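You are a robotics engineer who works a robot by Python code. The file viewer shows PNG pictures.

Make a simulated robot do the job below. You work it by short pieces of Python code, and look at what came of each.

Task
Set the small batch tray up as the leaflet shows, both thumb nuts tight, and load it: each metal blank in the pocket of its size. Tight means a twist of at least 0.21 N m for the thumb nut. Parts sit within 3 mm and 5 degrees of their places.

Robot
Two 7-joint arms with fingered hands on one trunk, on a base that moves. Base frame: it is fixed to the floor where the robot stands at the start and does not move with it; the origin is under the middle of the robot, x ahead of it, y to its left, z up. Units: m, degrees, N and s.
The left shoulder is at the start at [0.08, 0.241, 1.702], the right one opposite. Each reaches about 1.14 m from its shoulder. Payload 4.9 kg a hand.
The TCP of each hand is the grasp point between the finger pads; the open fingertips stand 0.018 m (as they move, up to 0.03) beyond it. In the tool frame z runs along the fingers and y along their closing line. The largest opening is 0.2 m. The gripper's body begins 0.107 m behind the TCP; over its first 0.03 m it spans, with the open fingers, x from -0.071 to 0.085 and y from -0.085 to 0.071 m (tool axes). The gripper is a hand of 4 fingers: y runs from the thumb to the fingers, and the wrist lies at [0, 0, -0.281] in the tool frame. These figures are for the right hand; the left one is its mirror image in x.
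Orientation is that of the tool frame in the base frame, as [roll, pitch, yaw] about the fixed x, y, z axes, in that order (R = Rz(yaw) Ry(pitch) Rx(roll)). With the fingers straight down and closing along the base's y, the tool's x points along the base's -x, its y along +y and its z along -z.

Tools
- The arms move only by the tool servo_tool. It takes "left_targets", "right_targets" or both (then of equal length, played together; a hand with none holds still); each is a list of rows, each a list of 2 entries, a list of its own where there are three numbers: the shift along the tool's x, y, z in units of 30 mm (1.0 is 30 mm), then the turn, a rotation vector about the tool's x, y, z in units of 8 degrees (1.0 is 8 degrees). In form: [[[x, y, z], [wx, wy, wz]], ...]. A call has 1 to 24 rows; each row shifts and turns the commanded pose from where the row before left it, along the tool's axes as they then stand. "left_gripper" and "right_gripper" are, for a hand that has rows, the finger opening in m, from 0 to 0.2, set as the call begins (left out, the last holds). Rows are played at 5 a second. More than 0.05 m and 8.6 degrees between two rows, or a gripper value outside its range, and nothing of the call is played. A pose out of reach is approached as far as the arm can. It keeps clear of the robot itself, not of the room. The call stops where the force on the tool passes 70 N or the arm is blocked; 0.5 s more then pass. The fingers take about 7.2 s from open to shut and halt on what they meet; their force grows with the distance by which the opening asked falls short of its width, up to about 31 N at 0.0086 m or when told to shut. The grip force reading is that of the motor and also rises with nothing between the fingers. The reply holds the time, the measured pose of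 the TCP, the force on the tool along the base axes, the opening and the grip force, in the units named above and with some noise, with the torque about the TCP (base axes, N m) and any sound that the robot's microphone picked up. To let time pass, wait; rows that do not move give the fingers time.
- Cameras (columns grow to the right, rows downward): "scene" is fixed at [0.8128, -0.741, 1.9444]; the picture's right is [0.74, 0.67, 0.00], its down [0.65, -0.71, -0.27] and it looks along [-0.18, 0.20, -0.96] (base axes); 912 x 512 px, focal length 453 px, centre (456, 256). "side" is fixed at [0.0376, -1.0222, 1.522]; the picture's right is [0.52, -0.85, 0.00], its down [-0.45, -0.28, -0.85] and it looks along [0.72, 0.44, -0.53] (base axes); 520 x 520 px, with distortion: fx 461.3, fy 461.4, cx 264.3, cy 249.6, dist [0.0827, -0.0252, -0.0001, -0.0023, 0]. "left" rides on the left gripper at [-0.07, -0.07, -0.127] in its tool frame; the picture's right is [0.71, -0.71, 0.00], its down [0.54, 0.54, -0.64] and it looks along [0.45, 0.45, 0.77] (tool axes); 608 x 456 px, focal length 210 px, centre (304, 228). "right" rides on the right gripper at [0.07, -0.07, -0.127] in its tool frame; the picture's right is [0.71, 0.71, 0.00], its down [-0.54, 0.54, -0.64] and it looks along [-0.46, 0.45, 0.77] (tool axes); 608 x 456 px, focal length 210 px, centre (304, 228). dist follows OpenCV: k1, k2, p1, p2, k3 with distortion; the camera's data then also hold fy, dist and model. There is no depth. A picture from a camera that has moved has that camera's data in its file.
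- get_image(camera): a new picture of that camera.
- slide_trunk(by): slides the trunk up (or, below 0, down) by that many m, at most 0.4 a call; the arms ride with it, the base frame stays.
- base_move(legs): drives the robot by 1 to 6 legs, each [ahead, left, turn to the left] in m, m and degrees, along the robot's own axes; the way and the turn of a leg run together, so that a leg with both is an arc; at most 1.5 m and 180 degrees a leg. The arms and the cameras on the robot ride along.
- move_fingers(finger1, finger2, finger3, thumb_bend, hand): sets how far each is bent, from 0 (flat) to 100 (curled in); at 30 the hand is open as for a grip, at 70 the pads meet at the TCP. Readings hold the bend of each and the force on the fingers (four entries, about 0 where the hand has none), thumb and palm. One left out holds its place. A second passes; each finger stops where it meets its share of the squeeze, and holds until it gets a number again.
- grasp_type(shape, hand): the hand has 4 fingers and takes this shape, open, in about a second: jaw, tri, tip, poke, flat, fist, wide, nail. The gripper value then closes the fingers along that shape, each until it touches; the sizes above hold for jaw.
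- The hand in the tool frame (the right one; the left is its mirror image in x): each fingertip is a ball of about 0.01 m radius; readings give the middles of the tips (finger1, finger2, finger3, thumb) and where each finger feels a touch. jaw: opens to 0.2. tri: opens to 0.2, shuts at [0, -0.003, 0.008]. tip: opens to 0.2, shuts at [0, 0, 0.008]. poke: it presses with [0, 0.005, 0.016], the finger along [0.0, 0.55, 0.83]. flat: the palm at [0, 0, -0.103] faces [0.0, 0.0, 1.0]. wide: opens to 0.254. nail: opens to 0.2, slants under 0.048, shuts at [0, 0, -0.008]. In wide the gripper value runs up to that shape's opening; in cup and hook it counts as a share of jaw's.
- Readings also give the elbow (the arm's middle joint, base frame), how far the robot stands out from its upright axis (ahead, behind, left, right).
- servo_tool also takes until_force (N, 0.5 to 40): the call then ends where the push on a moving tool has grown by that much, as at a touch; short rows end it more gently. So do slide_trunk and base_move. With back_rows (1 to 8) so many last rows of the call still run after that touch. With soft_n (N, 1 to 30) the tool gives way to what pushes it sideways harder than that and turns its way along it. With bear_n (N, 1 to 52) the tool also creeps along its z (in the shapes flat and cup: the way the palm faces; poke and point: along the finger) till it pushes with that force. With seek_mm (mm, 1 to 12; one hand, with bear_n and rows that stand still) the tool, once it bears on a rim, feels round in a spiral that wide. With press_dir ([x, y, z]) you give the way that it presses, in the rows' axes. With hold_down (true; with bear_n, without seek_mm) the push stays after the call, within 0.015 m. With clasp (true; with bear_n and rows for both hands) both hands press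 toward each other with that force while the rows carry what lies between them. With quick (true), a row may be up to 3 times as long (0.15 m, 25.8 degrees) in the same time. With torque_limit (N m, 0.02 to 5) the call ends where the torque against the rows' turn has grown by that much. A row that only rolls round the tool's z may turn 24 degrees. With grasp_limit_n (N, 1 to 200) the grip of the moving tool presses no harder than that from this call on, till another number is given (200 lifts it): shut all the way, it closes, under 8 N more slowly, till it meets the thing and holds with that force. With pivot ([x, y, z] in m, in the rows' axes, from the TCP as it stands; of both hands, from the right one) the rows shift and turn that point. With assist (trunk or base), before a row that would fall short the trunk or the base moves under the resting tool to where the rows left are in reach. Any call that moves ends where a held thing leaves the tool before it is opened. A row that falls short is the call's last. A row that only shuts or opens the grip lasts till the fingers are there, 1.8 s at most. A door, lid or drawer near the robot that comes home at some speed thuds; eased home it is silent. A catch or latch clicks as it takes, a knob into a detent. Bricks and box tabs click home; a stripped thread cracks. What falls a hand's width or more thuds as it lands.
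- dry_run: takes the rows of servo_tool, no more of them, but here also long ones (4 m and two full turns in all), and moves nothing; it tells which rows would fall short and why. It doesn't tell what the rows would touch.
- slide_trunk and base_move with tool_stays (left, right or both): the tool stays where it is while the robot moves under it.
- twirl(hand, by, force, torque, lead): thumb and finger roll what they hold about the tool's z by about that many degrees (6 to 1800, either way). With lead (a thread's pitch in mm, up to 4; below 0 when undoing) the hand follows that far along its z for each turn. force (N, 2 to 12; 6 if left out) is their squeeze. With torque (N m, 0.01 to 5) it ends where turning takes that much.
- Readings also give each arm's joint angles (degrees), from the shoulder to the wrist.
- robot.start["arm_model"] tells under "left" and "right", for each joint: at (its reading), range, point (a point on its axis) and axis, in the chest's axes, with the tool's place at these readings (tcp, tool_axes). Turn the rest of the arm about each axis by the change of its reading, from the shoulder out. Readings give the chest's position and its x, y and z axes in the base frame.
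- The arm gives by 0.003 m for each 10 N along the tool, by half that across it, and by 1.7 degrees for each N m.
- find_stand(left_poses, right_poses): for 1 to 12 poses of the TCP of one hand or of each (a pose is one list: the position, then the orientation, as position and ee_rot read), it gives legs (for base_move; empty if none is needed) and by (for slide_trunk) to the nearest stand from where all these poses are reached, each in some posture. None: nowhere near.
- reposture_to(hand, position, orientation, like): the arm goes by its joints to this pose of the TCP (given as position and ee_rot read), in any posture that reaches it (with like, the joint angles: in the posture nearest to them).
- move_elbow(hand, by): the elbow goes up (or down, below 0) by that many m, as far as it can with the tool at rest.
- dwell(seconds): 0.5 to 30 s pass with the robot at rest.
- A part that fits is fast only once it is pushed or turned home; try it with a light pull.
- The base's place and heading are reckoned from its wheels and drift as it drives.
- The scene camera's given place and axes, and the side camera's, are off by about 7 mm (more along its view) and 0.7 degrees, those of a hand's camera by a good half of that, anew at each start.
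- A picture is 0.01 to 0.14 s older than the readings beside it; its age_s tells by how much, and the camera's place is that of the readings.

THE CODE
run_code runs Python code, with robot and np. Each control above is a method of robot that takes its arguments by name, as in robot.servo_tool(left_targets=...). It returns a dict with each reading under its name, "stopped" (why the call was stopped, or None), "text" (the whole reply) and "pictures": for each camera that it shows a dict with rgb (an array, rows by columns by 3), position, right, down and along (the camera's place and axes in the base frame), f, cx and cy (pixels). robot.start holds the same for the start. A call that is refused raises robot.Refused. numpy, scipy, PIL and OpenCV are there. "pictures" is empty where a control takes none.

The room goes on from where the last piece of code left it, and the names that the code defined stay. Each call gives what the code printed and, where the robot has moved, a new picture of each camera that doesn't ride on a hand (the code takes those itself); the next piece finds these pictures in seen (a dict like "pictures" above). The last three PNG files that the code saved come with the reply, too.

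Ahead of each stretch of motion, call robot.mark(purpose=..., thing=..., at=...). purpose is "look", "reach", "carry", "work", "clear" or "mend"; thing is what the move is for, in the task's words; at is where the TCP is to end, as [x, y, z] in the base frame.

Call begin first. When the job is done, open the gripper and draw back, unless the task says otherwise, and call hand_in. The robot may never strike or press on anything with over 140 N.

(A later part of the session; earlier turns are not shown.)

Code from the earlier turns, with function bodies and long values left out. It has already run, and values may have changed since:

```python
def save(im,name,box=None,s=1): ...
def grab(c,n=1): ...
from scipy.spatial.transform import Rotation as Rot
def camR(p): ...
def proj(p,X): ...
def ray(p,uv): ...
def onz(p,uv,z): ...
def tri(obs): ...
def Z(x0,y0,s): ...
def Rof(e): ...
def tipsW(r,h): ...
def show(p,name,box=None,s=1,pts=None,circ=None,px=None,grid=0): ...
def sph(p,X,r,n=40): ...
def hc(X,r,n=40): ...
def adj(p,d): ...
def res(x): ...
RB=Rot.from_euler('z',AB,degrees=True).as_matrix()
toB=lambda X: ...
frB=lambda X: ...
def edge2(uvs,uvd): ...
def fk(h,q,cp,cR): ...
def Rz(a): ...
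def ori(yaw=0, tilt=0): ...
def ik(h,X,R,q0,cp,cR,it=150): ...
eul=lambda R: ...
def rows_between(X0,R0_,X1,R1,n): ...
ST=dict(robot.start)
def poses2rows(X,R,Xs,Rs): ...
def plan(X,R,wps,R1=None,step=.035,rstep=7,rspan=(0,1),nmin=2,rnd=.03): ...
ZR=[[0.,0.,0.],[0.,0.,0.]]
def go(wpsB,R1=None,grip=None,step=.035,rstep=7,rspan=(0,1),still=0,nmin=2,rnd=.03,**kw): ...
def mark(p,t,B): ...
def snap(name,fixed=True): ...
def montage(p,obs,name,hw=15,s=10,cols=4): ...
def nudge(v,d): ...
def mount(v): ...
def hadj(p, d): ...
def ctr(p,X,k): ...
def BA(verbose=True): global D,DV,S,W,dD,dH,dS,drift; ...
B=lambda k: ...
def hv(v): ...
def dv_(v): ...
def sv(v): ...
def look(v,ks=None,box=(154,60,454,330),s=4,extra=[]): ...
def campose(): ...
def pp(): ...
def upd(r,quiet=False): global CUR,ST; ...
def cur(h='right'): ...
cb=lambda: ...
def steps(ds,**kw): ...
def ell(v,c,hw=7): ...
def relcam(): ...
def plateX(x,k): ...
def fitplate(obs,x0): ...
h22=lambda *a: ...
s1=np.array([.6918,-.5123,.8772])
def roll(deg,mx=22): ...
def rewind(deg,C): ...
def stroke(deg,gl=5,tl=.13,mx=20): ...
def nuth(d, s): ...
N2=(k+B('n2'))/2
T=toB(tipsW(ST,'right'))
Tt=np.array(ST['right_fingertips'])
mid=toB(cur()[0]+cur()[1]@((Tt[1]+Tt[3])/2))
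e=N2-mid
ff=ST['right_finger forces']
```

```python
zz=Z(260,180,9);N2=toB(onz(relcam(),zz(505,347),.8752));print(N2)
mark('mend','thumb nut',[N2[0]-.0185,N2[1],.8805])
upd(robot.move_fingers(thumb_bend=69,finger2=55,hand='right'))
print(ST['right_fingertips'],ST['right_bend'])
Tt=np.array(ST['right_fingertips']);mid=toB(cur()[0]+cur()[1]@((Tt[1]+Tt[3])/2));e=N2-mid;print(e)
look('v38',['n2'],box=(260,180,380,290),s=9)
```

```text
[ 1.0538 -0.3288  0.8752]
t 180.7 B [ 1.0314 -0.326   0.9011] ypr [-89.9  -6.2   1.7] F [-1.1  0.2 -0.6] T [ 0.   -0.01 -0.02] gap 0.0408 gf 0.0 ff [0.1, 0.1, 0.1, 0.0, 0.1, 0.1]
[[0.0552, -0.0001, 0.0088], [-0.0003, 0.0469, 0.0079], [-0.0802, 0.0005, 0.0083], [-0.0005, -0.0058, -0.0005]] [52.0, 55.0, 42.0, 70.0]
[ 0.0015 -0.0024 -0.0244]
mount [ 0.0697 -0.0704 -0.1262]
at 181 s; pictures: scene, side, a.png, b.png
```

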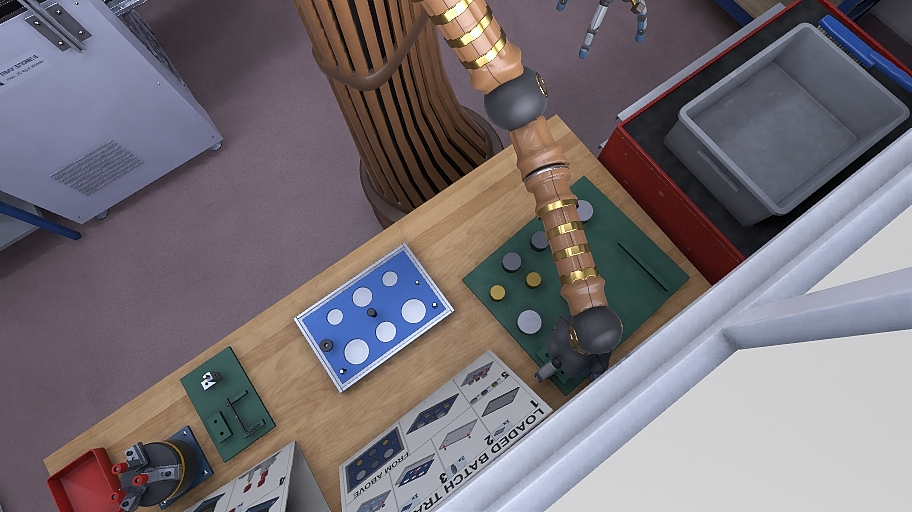

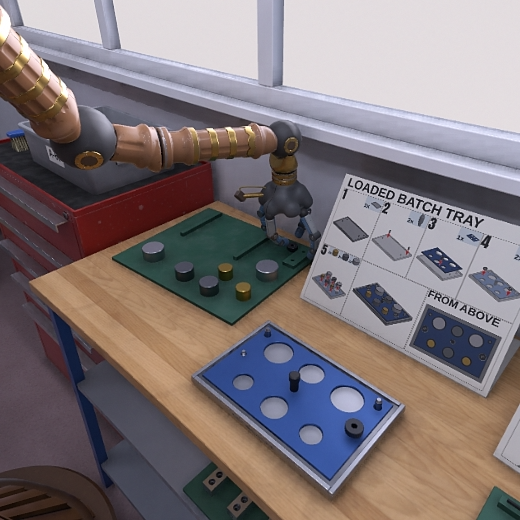

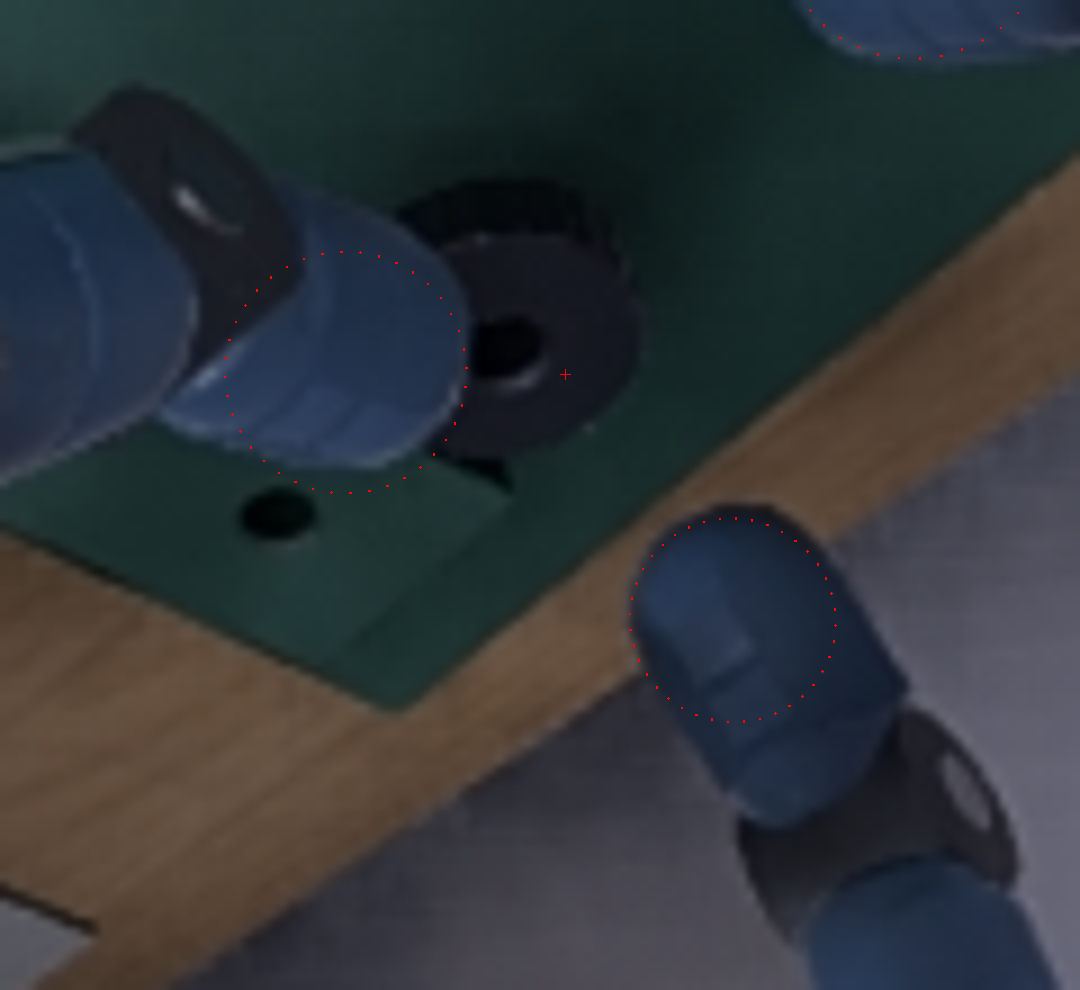

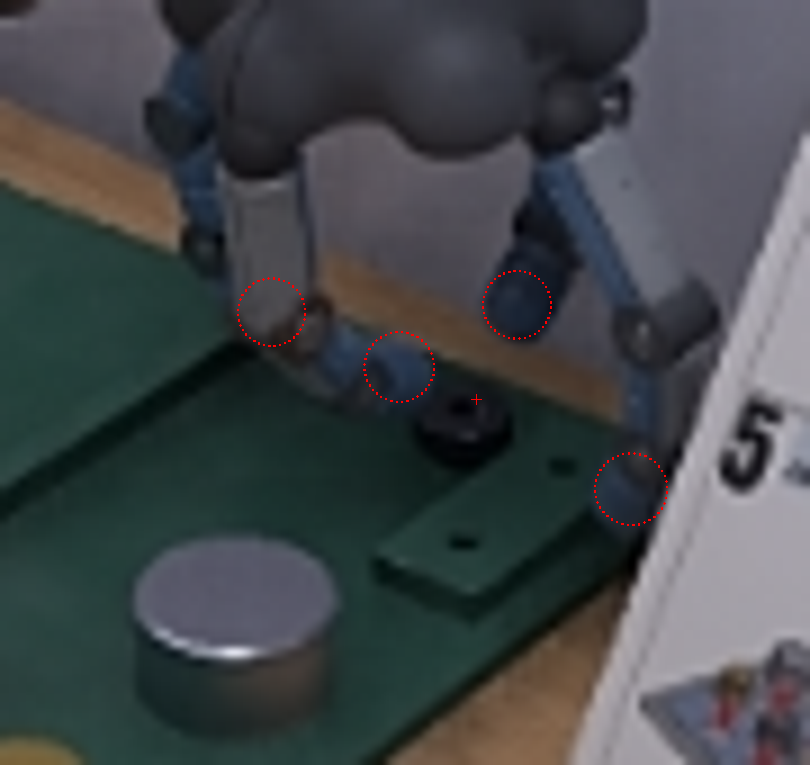

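```python
upd(robot.move_fingers(thumb_bend=65,hand='right'))
print(ST['right_fingertips'],ST['right_bend'])
upd(robot.dwell(seconds=0.6))
print(ST['right_fingertips'],ST['right_bend'])
```

```text
t 182.0 B [ 1.0314 -0.3261  0.9011] ypr [-89.9  -6.2   1.7] F [ 0.2 -0.1  0.2] T [-0.03 -0.01  0.  ] gap 0.0435 gf 0.0 ff [0.1, 0.0, 0.0, 0.0, 0.0, 0.1]
[[0.0552, -0.0001, 0.0088], [-0.0003, 0.0469, 0.0079], [-0.0802, 0.0005, 0.0083], [-0.0002, -0.0213, 0.0079]] [52.0, 55.0, 42.0, 65.0]
t 182.6 B [ 1.0314 -0.3261  0.9011] ypr [-89.9  -6.2   1.7] F [-0.1  0.1 -0.1] T [ 0.03 -0.   -0.02] gap 0.044 gf 0.0 ff [0.0, 0.1, 0.0, 0.0, 0.0, 0.0]
[[0.0552, -0.0001, 0.0088], [-0.0003, 0.0469, 0.0079], [-0.0802, 0.0005, 0.0083], [0.0005, -0.0231, 0.0078]] [52.0, 55.0, 42.0, 65.0]
at 183 s; pictures: scene, side
```

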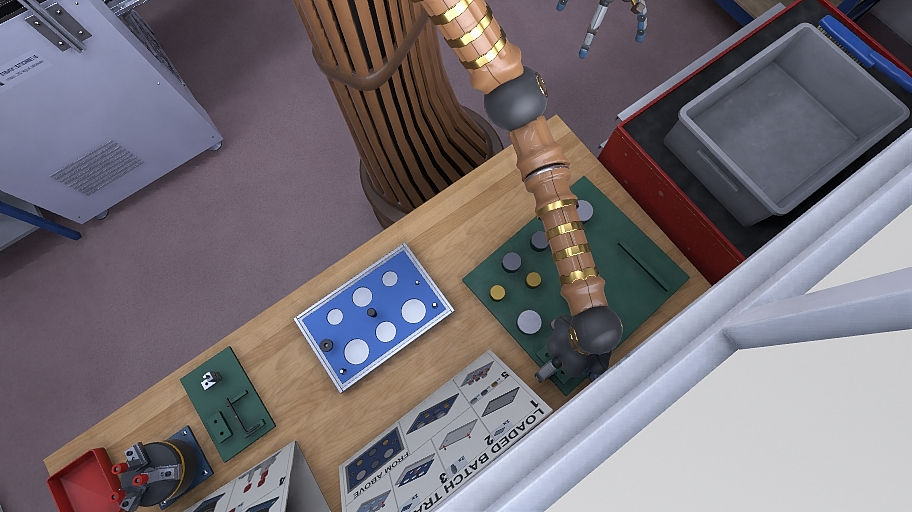

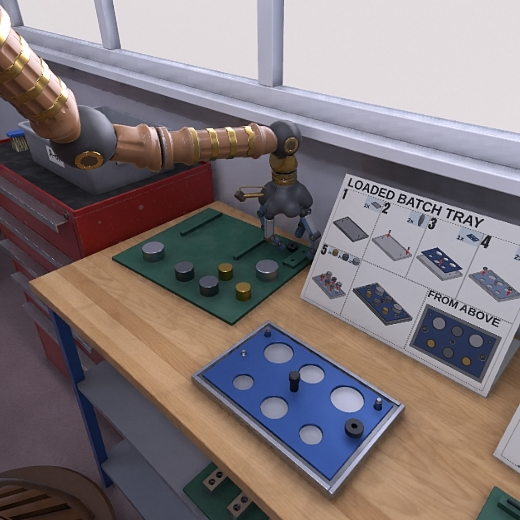

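```python
RN=RB@Rot.from_euler('x',1,degrees=True).as_matrix()@RB.T@ori(-90,8)
g=np.array([N2[0]-.0105,N2[1],.8815])
go([g+[0,0,.014],g],RN,step=.007,rspan=(0,.6),until_force=4,grasp_limit_n=8)
upd(robot.move_fingers(thumb_bend=69,finger2=63,hand='right'))
print(ST['right_fingertips'],ST['right_bend'])
upd(robot.dwell(seconds=0.6))
print(ST['right_fingertips'],ST['right_bend']);print(toB(tipsW(ST,'right')))
look('v39',['n2'],box=(250,180,370,290),s=9)
```

```text
t 184.7 B [ 1.0437 -0.3294  0.8834] ypr [-89.8  -7.7   0.9] F [ 0.7 -0.2  1.3] T [0.02 0.01 0.04] gap 0.0437 gf 1.1 ff [0.0, 0.0, 0.0, 0.0, 1.4, 0.0]
    ['right_touch: [-, -, -, [-0.0057, -0.0222, 0.0198]]', "right joints allow a turn about the tool's z of: [210.0, -170.0]", "stopped in row 6 (right hand): the force on the tool changed by as much as was asked; the commanded pose now lies on the row's line, as far along as the tool got"]
t 186.0 B [ 1.0441 -0.3294  0.8828] ypr [-89.8  -7.7   0.9] F [-0.1  0.6  0.4] T [ 0.05  0.01 -0.03] gap 0.0409 gf 0.4 ff [0.0, 0.1, 0.0, 0.1, 0.2, 0.1]
[[0.0552, -0.0001, 0.0088], [-0.0001, 0.04, 0.0113], [-0.0802, 0.0005, 0.0083], [-0.0001, -0.0124, 0.0075]] [52.0, 57.0, 42.0, 69.0]
t 186.6 B [ 1.0444 -0.3294  0.883 ] ypr [-89.8  -7.9   0.9] F [-0.5 -0.   0.5] T [ 0.03 -0.01  0.02] gap 0.0409 gf 1.7 ff [0.0, 1.1, 0.2, 0.1, 0.9, 0.0]
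    ['right_touch: [-, [-0.0006, 0.0267, 0.0089], -, [-0.0001, -0.0022, 0.0098]]']
[[0.0552, -0.0001, 0.0088], [-0.0002, 0.0346, 0.01], [-0.0802, 0.0005, 0.0083], [-0.0001, -0.0124, 0.0075]] [52.0, 60.0, 42.0, 69.0]
[[ 1.0459 -0.2741  0.8746]
 [ 1.0807 -0.3294  0.8774]
 [ 1.047  -0.4095  0.8731]
 [ 1.0338 -0.3295  0.8733]]
mount [ 0.0701 -0.0707 -0.1283]
at 187 s; pictures: scene, side, a.png, b.png
```

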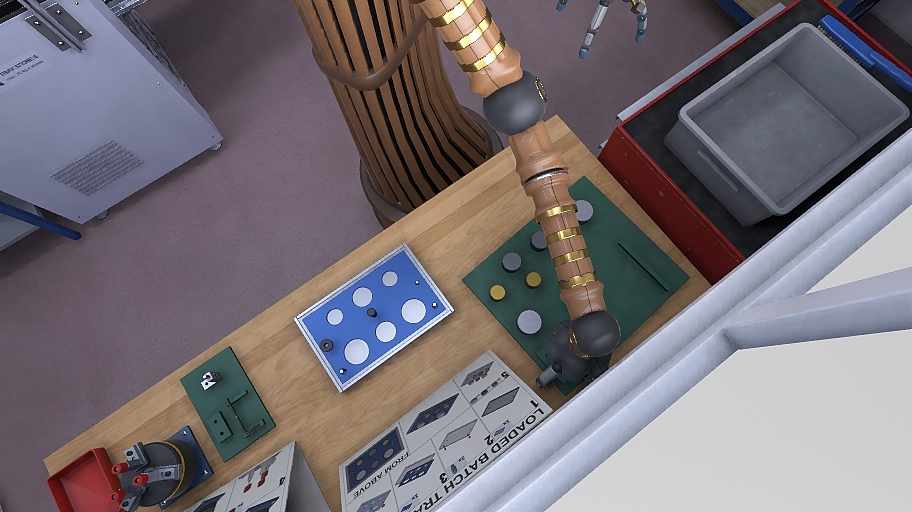

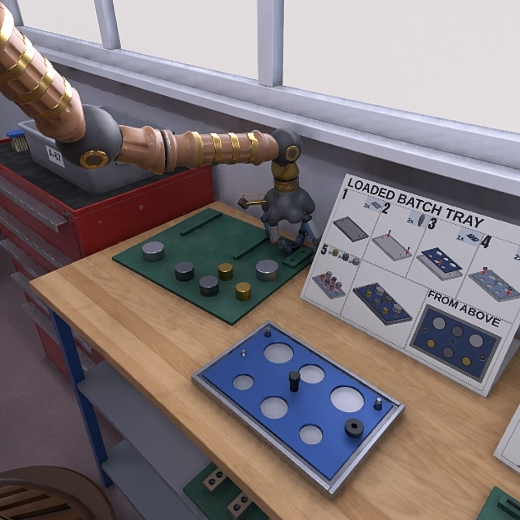

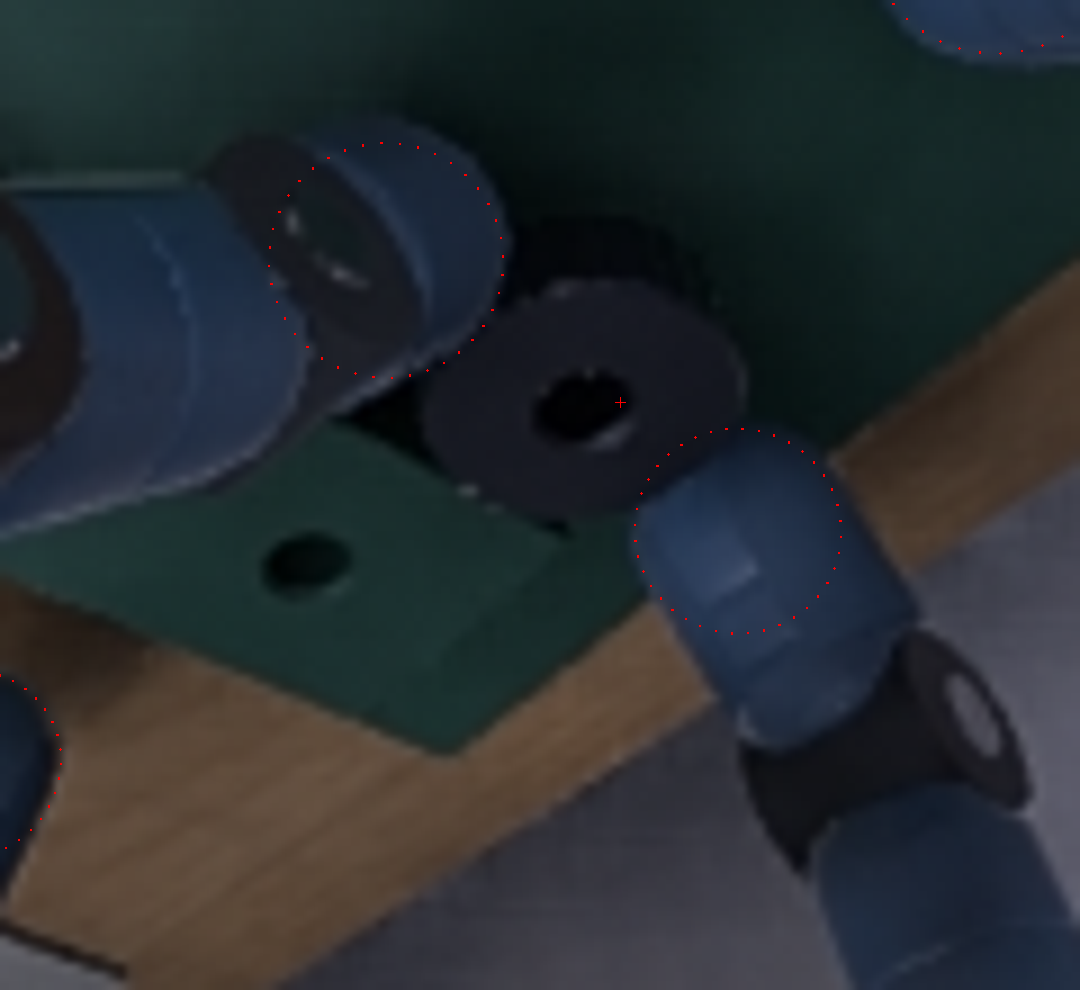

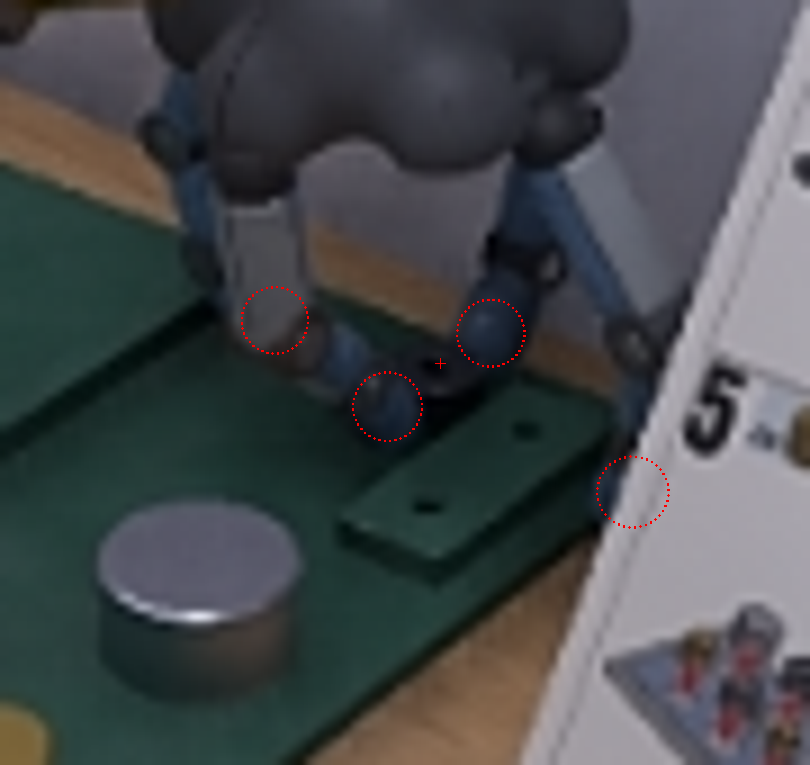

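```python
p=hv('v31');zz=Z(154,60,4);print('rail',[toB(onz(p,zz(*u),z)) for u,z in [((655,0),.858),((935,310),.858),((700,0),.872)]])
upd(robot.move_fingers(finger1=60,finger3=35,hand='right'))
upd(robot.dwell(seconds=0.5))
print(ST['right_fingertips'],ST['right_bend'])
go([cb()+[-.015,.004,0],cb()+[-.054,.025,0]],step=.005,until_force=4)
print(ST['right_fingertips'],ST['right_bend']);print(toB(tipsW(ST,'right')))
look('v40',['n2'])
```

```text
rail [array([ 0.9746, -0.251 ,  0.858 ]), array([ 1.0637, -0.2434,  0.858 ]), array([ 0.9778, -0.2461,  0.872 ])]
t 187.6 B [ 1.0439 -0.3294  0.8829] ypr [-89.7  -7.8   0.9] F [-0.4  0.7 -0.2] T [-0.01  0.04  0.02] gap 0.038 gf 3.5 ff [0.0, 2.9, 0.0, 0.0, 3.2, 0.1]
    ['right_touch: [-, [-0.0002, 0.0252, 0.0083], -, [-0.0004, -0.0054, 0.0089]]']
t 188.1 B [ 1.044  -0.3294  0.8829] ypr [-89.7  -7.8   0.9] F [-0.6 -0.5  0.4] T [-0.05  0.03  0.01] gap 0.038 gf 2.8 ff [0.0, 3.1, 0.1, 0.1, 3.4, 0.0]
    ['right_touch: [-, [0.0001, 0.0249, 0.0089], -, [0.0003, -0.0042, 0.0088]]']
[[0.051, 0.0, 0.0105], [0.0, 0.0334, 0.0099], [-0.091, 0.0, 0.0085], [-0.0001, -0.0124, 0.0075]] [53.0, 60.0, 38.0, 69.0]
t 191.7 B [ 0.9911 -0.3053  0.8833] ypr [-90.3  -8.    1.1] F [ 0.5 -2.   1. ] T [ 0.04  0.03 -0.02] gap 0.0343 gf 4.2 ff [2.8, 2.9, 0.0, 0.0, 3.0, 0.1]
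    ['right_touch: [[0.0559, 0.0005, 0.0126], [-0.0006, 0.0228, 0.0091], -, [-0.0005, -0.0063, 0.0102]]', "right joints allow a turn about the tool's z of: [230.0, -170.0]", "stopped in row 14 (right hand): the force on the tool changed by as much as was asked; the commanded pose now lies on the row's line, as far along as the tool got"]
[[0.0469, 0.0011, 0.0086], [0.0, 0.0318, 0.0088], [-0.0935, -0.0002, 0.0081], [0.0, -0.0136, 0.0084]] [55.0, 61.0, 37.0, 69.0]
[[ 0.9937 -0.2582  0.8763]
 [ 1.0238 -0.3053  0.8794]
 [ 0.9915 -0.3985  0.8737]
 [ 0.9788 -0.3049  0.8735]]
mount [ 0.0697 -0.0706 -0.126 ]
at 192 s; pictures: scene, side, a.png, b.png
```

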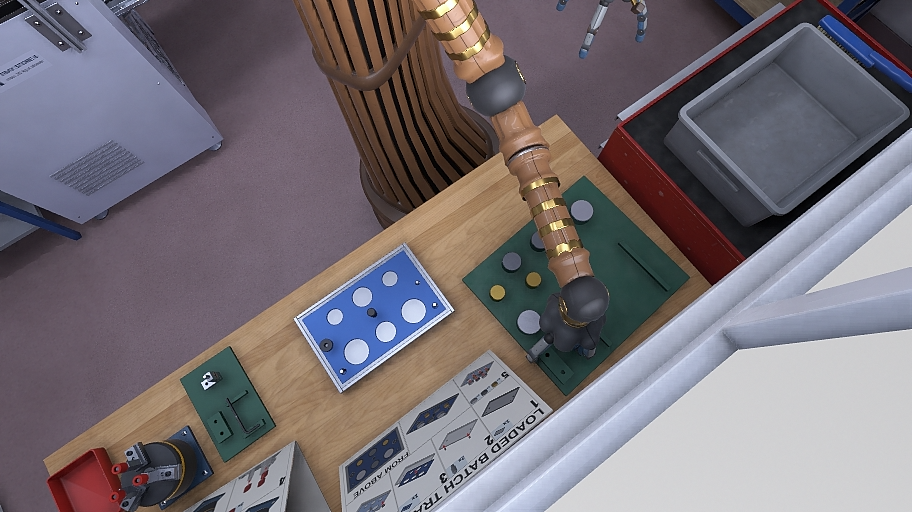

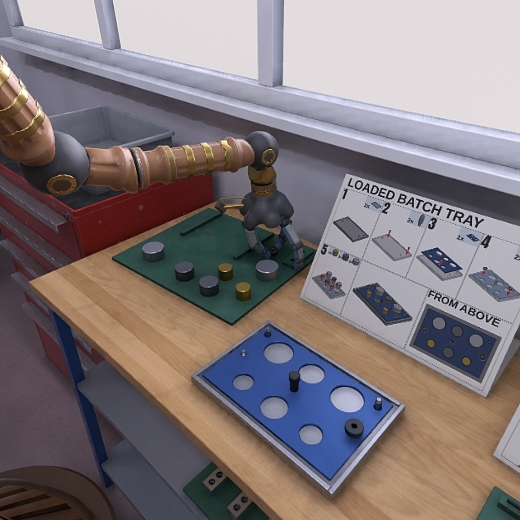

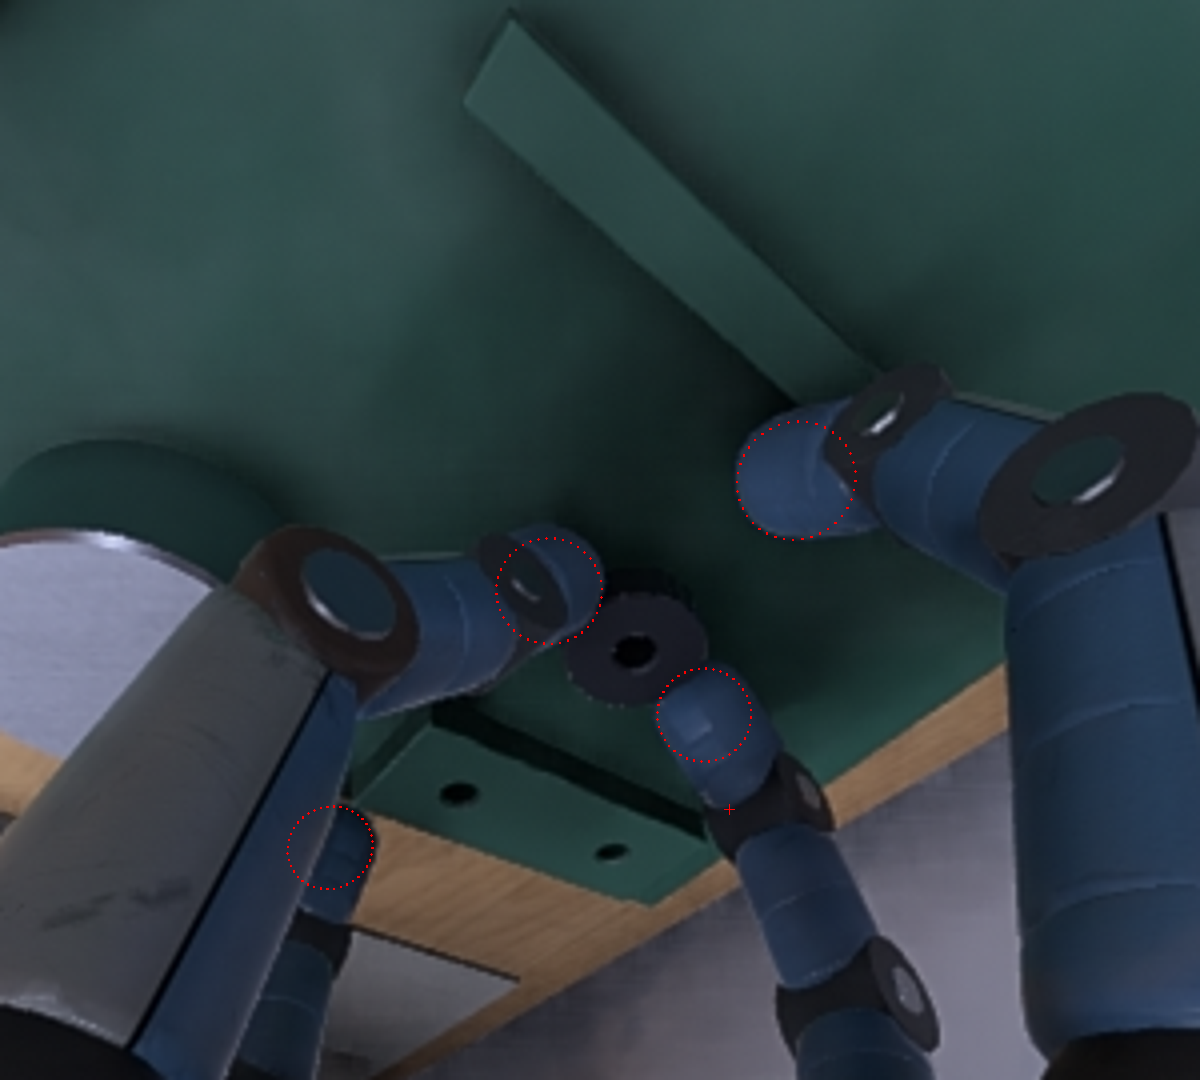

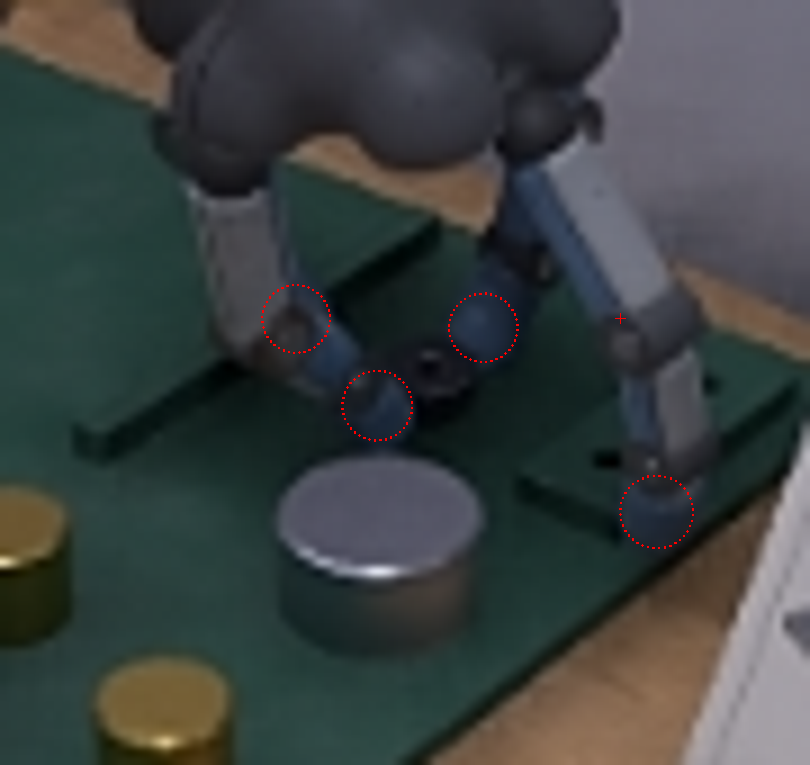

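```python
zz=Z(154,60,4);N2=toB(onz(relcam(),zz(634,652),.8752));print(N2)
mark('reach','thumb nut',[N2[0],N2[1],.881])
upd(robot.move_fingers(thumb_bend=66,finger2=57,hand='right'))
print(ST['right_fingertips'],ST['right_bend'])
ff=ST['right_finger forces']
if max(ff[1],ff[4])<.4:
    go([cb()+[0,-.001,.022]],step=.012,grasp_limit_n=200)
    go([[N2[0],N2[1],.905]],ori(-90,0),grip=.04,nmin=12,still=4)
    print(ST['right_fingertips'],ST['right_bend'])
look('v41',['n2'])
```

```text
[ 1.0021 -0.3046  0.8752]
t 193.0 B [ 0.9897 -0.3043  0.8828] ypr [-90.2  -8.    1.1] F [-0.3 -1.6  2.3] T [0.04 0.03 0.02] gap 0.0353 gf 1.5 ff [1.1, 0.1, 0.0, 0.1, 1.4, 0.0]
    ['right_touch: [[0.0541, -0.0001, 0.0119], -, -, [-0.0072, -0.0224, 0.0197]]']
[[0.0445, 0.0011, 0.0077], [0.0003, 0.0374, 0.0085], [-0.0953, 0.0007, 0.0083], [-0.0002, -0.0208, 0.0087]] [56.0, 59.0, 36.0, 66.0]
mount [ 0.0696 -0.071  -0.1278]
at 193 s; pictures: scene, side, a.png, b.png
```

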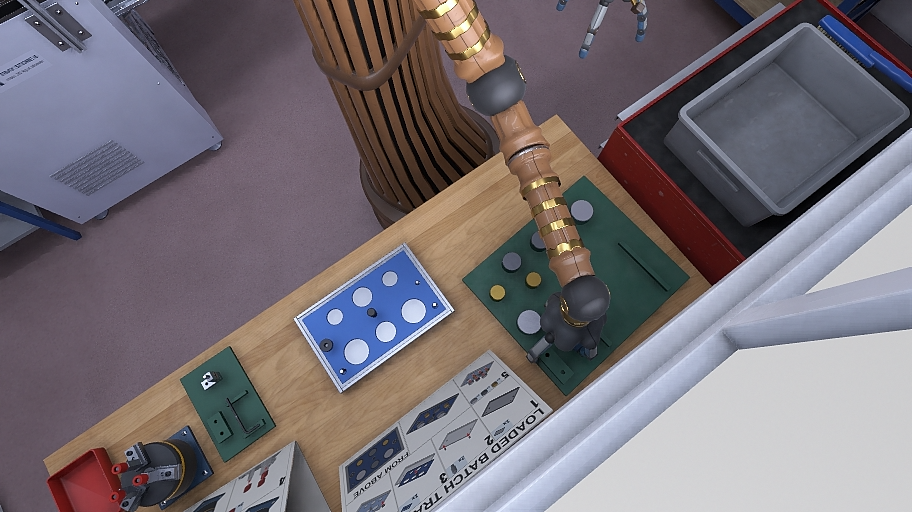

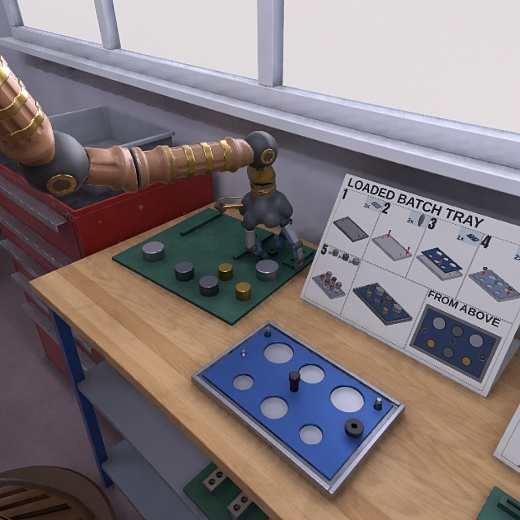

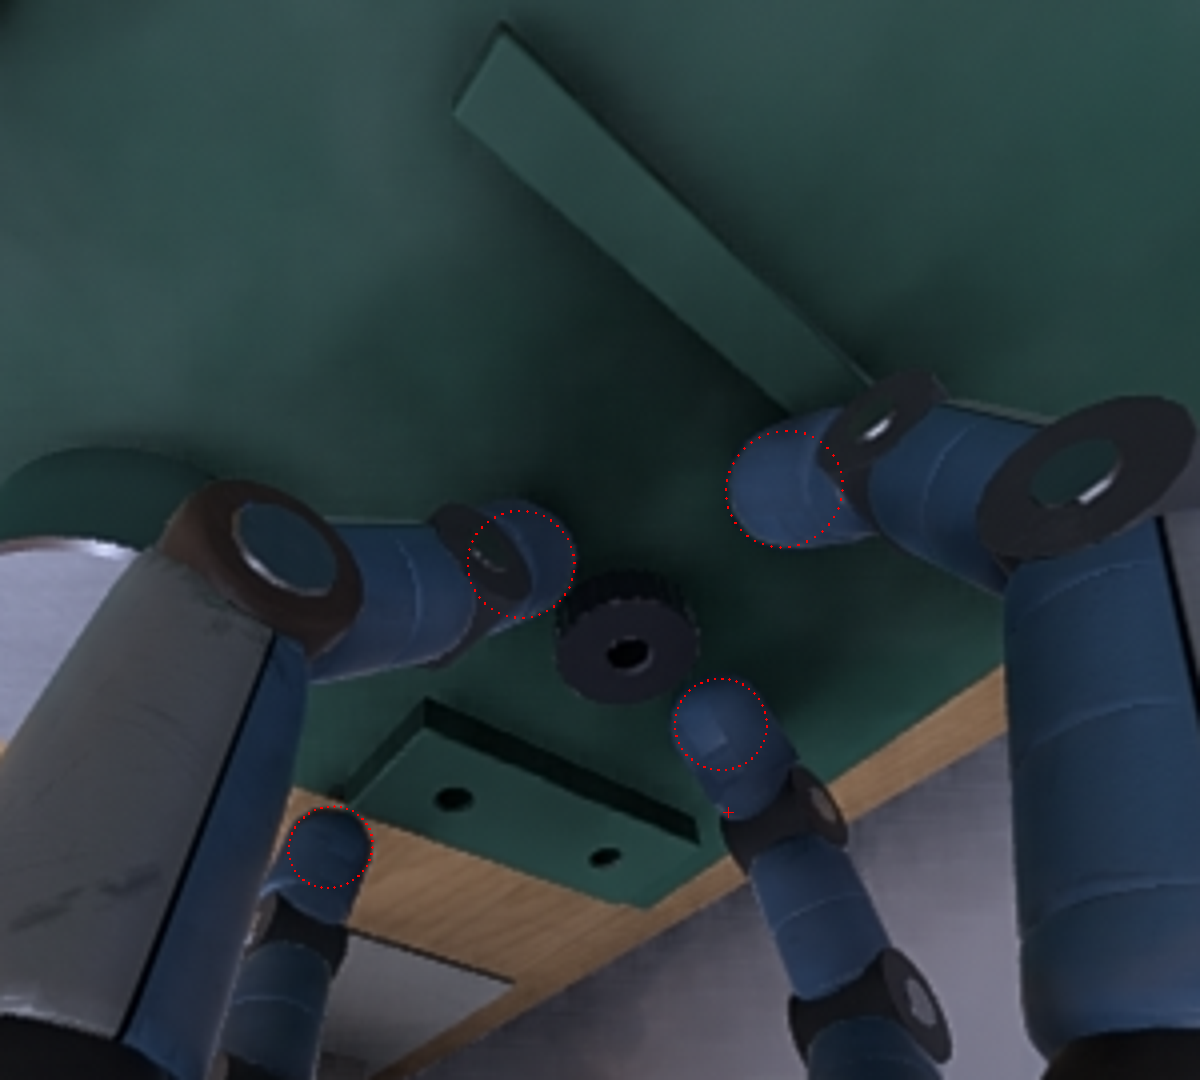

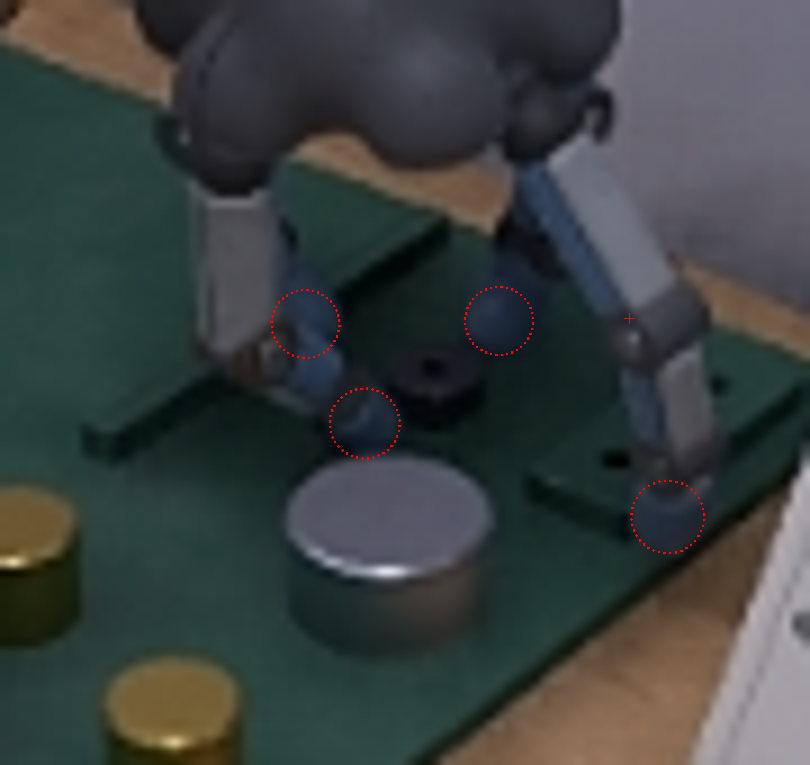

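```python
zz=Z(154,60,4);N2=toB(onz(relcam(),zz(629,654),.8752));print(N2)
go([cb()+[0,-.001,.022]],step=.012,grasp_limit_n=200)
go([[N2[0],N2[1],.905]],ori(-45,0),grip=.04,nmin=12,still=2)
print(ST['right_fingertips'],ST['right_bend'])
look('v42',['n2'])
```

```text
[ 1.     -0.3043  0.8752]
t 193.8 B [ 0.9892 -0.3057  0.9042] ypr [-90.1  -8.1   1. ] F [-0.9 -1.1  0.1] T [-0.    0.01 -0.02] gap 0.037 gf 0.0 ff [0.1, 0.0, 0.0, 0.0, 0.0, 0.0]
    ["right joints allow a turn about the tool's z of: [230.0, -170.0]", 'stopped in row 2 (right hand): the held thing left the tool; the commanded pose is now the measured one']
t 196.7 B [ 0.9992 -0.3034  0.9051] ypr [-45.3   0.1  -0.1] F [0.1 0.4 0.6] T [-0.   -0.04  0.  ] gap 0.0416 gf 0.0 ff [0.1, 0.0, 0.0, 0.0, 0.0, 0.0]
    ["right joints allow a turn about the tool's z of: [250.0, -120.0]"]
[[0.0303, 0.0, 0.008], [-0.0002, 0.0297, 0.008], [-0.0301, -0.0002, 0.0081], [0.0, -0.03, 0.0078]] [62.0, 62.0, 62.0, 61.0]
mount [ 0.0692 -0.069  -0.127 ]
at 197 s; pictures: scene, side, a.png, b.png
```

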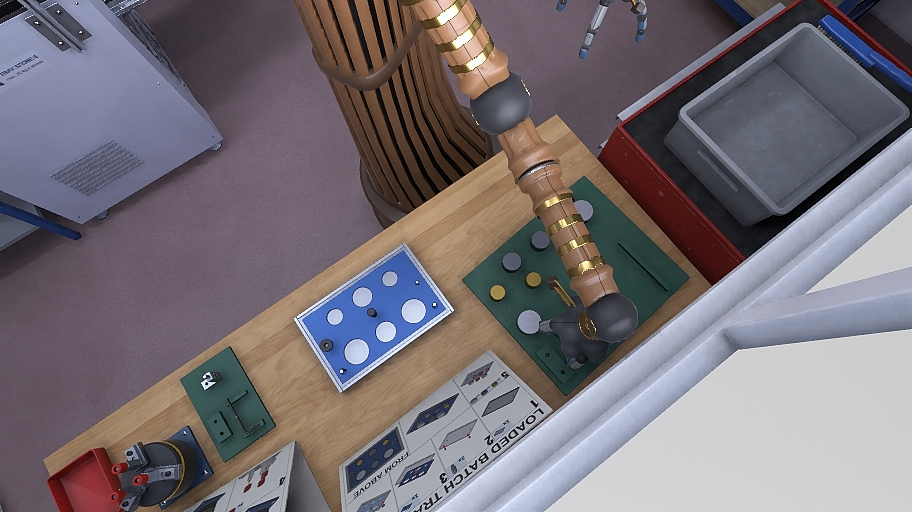

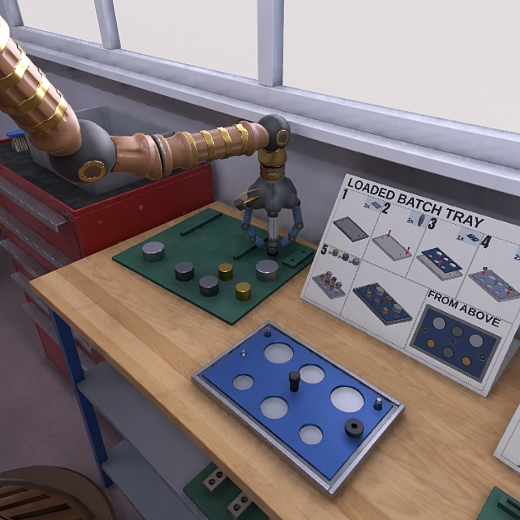

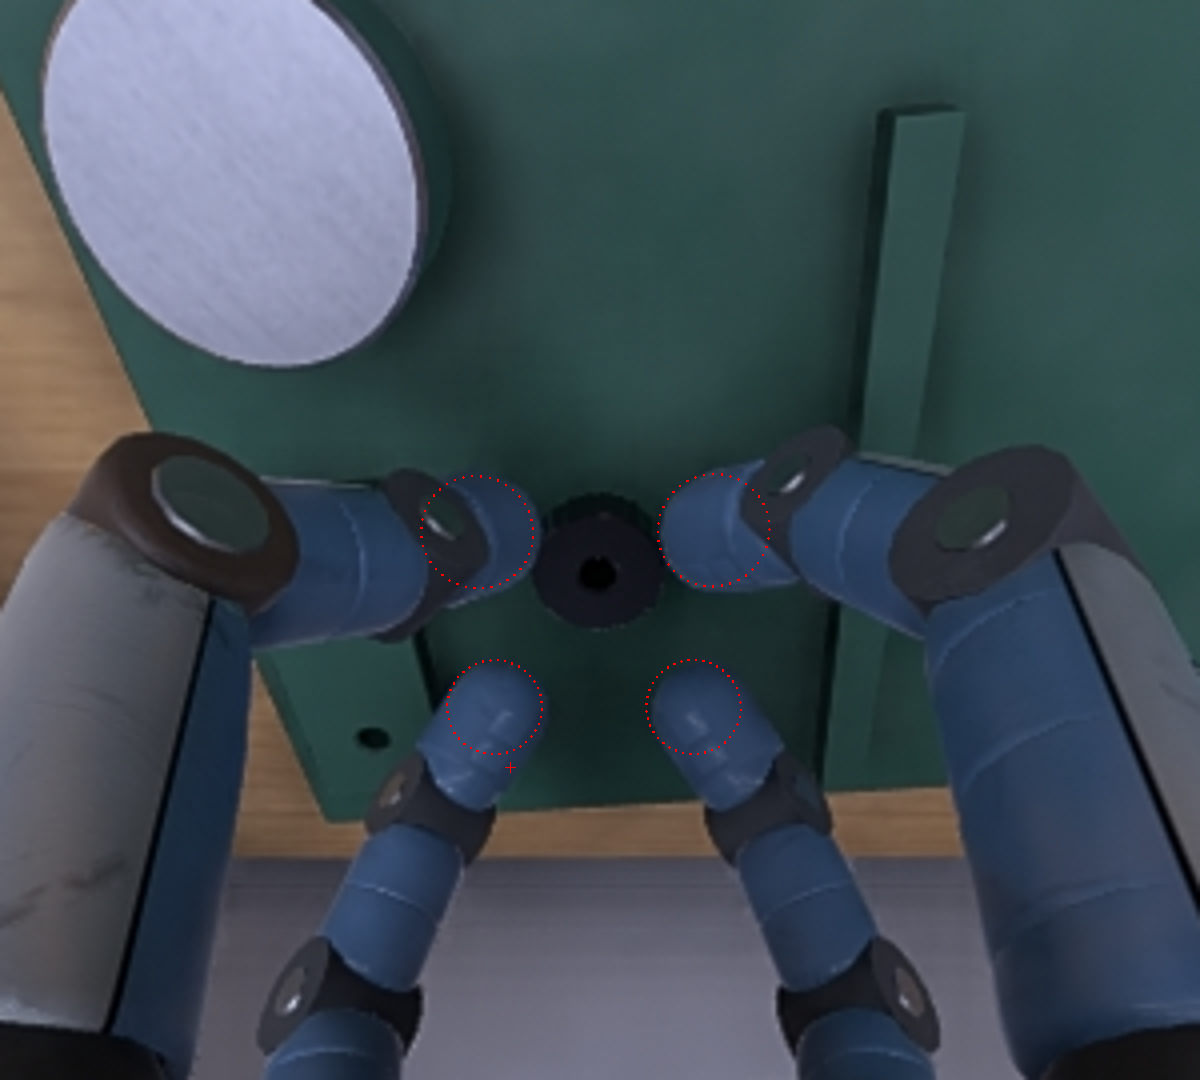

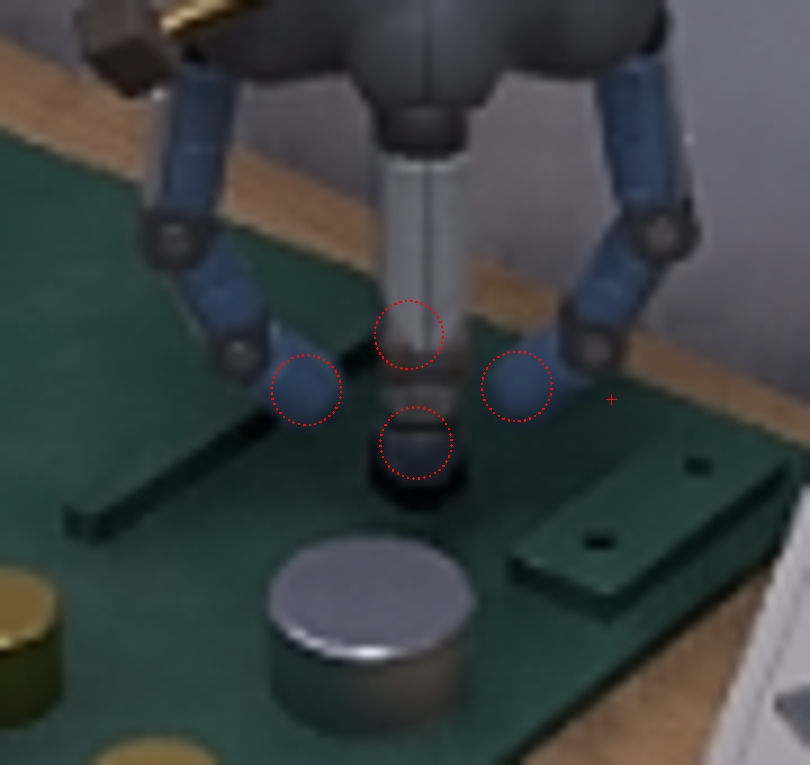

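```python
zz=Z(154,60,4);k=toB(onz(relcam(),zz(598,574),.8752));print(k)
g=np.r_[k[:2],.881]
go([g],ori(-45,0),step=.008,until_force=5)
upd(robot.servo_tool(right_targets=[ZR],right_gripper=0.0,grasp_limit_n=14))
G6=cb();ff=ST['right_finger forces']
if min(ff[0],ff[1],ff[2],ff[4])>5:
    mark('carry','thumb nut',s1+[0,0,.02])
    go([cb()+[0,0,.07],[.74,-.48,.955],s1+[-.0007,-.001,.047]],ori(60,0),rspan=(.2,.92),rnd=.04,step=.04,rstep=8,still=1)
print(ST['right_joint angles'])
look('v43',['st1'])
```

```text
[ 0.9999 -0.3034  0.8752]
t 198.3 B [ 1.0018 -0.3043  0.8812] ypr [-44.9   0.2  -0.1] F [-0.1  0.1  0.6] T [-0.01  0.01 -0.01] gap 0.0416 gf 0.1 ff [0.1, 0.0, 0.0, 0.1, 0.1, 0.0]
    ["right joints allow a turn about the tool's z of: [250.0, -120.0]"]
t 199.8 B [ 1.0013 -0.3043  0.8808] ypr [-44.9   0.2  -0.1] F [-0.2 -0.4  0. ] T [0.02 0.   0.02] gap 0.0253 gf 9.9 ff [8.7, 8.9, 8.2, 0.0, 9.2, 0.0]
    ['right_touch: [[0.0159, -0.0011, 0.0074], [0.0018, 0.0142, 0.0082], [-0.0142, 0.0014, 0.0081], [-0.0006, -0.0155, 0.0085]]', "right joints allow a turn about the tool's z of: [250.0, -120.0]"]
t 204.3 B [ 0.6914 -0.5138  0.9224] ypr [60.1 -0.2  0.3] F [-0.8 -1.2 -0.6] T [ 0.01 -0.02  0.01] gap 0.0259 gf 13.9 ff [12.5, 12.7, 12.4, 0.0, 13.5, 0.1]
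    ['right_touch: [[0.0147, -0.0014, 0.0081], [0.0008, 0.0142, 0.0075], [-0.0136, 0.001, 0.0076], [-0.0008, -0.0164, 0.0077]]', "right joints allow a turn about the tool's z of: [350.0, -60.0]"]
[-11.8, -20.4, 51.5, 112.8, 16.3, -99.2, -158.3]
mount [ 0.0699 -0.0694 -0.1285]
at 204 s; pictures: scene, side, a.png, b.png
```

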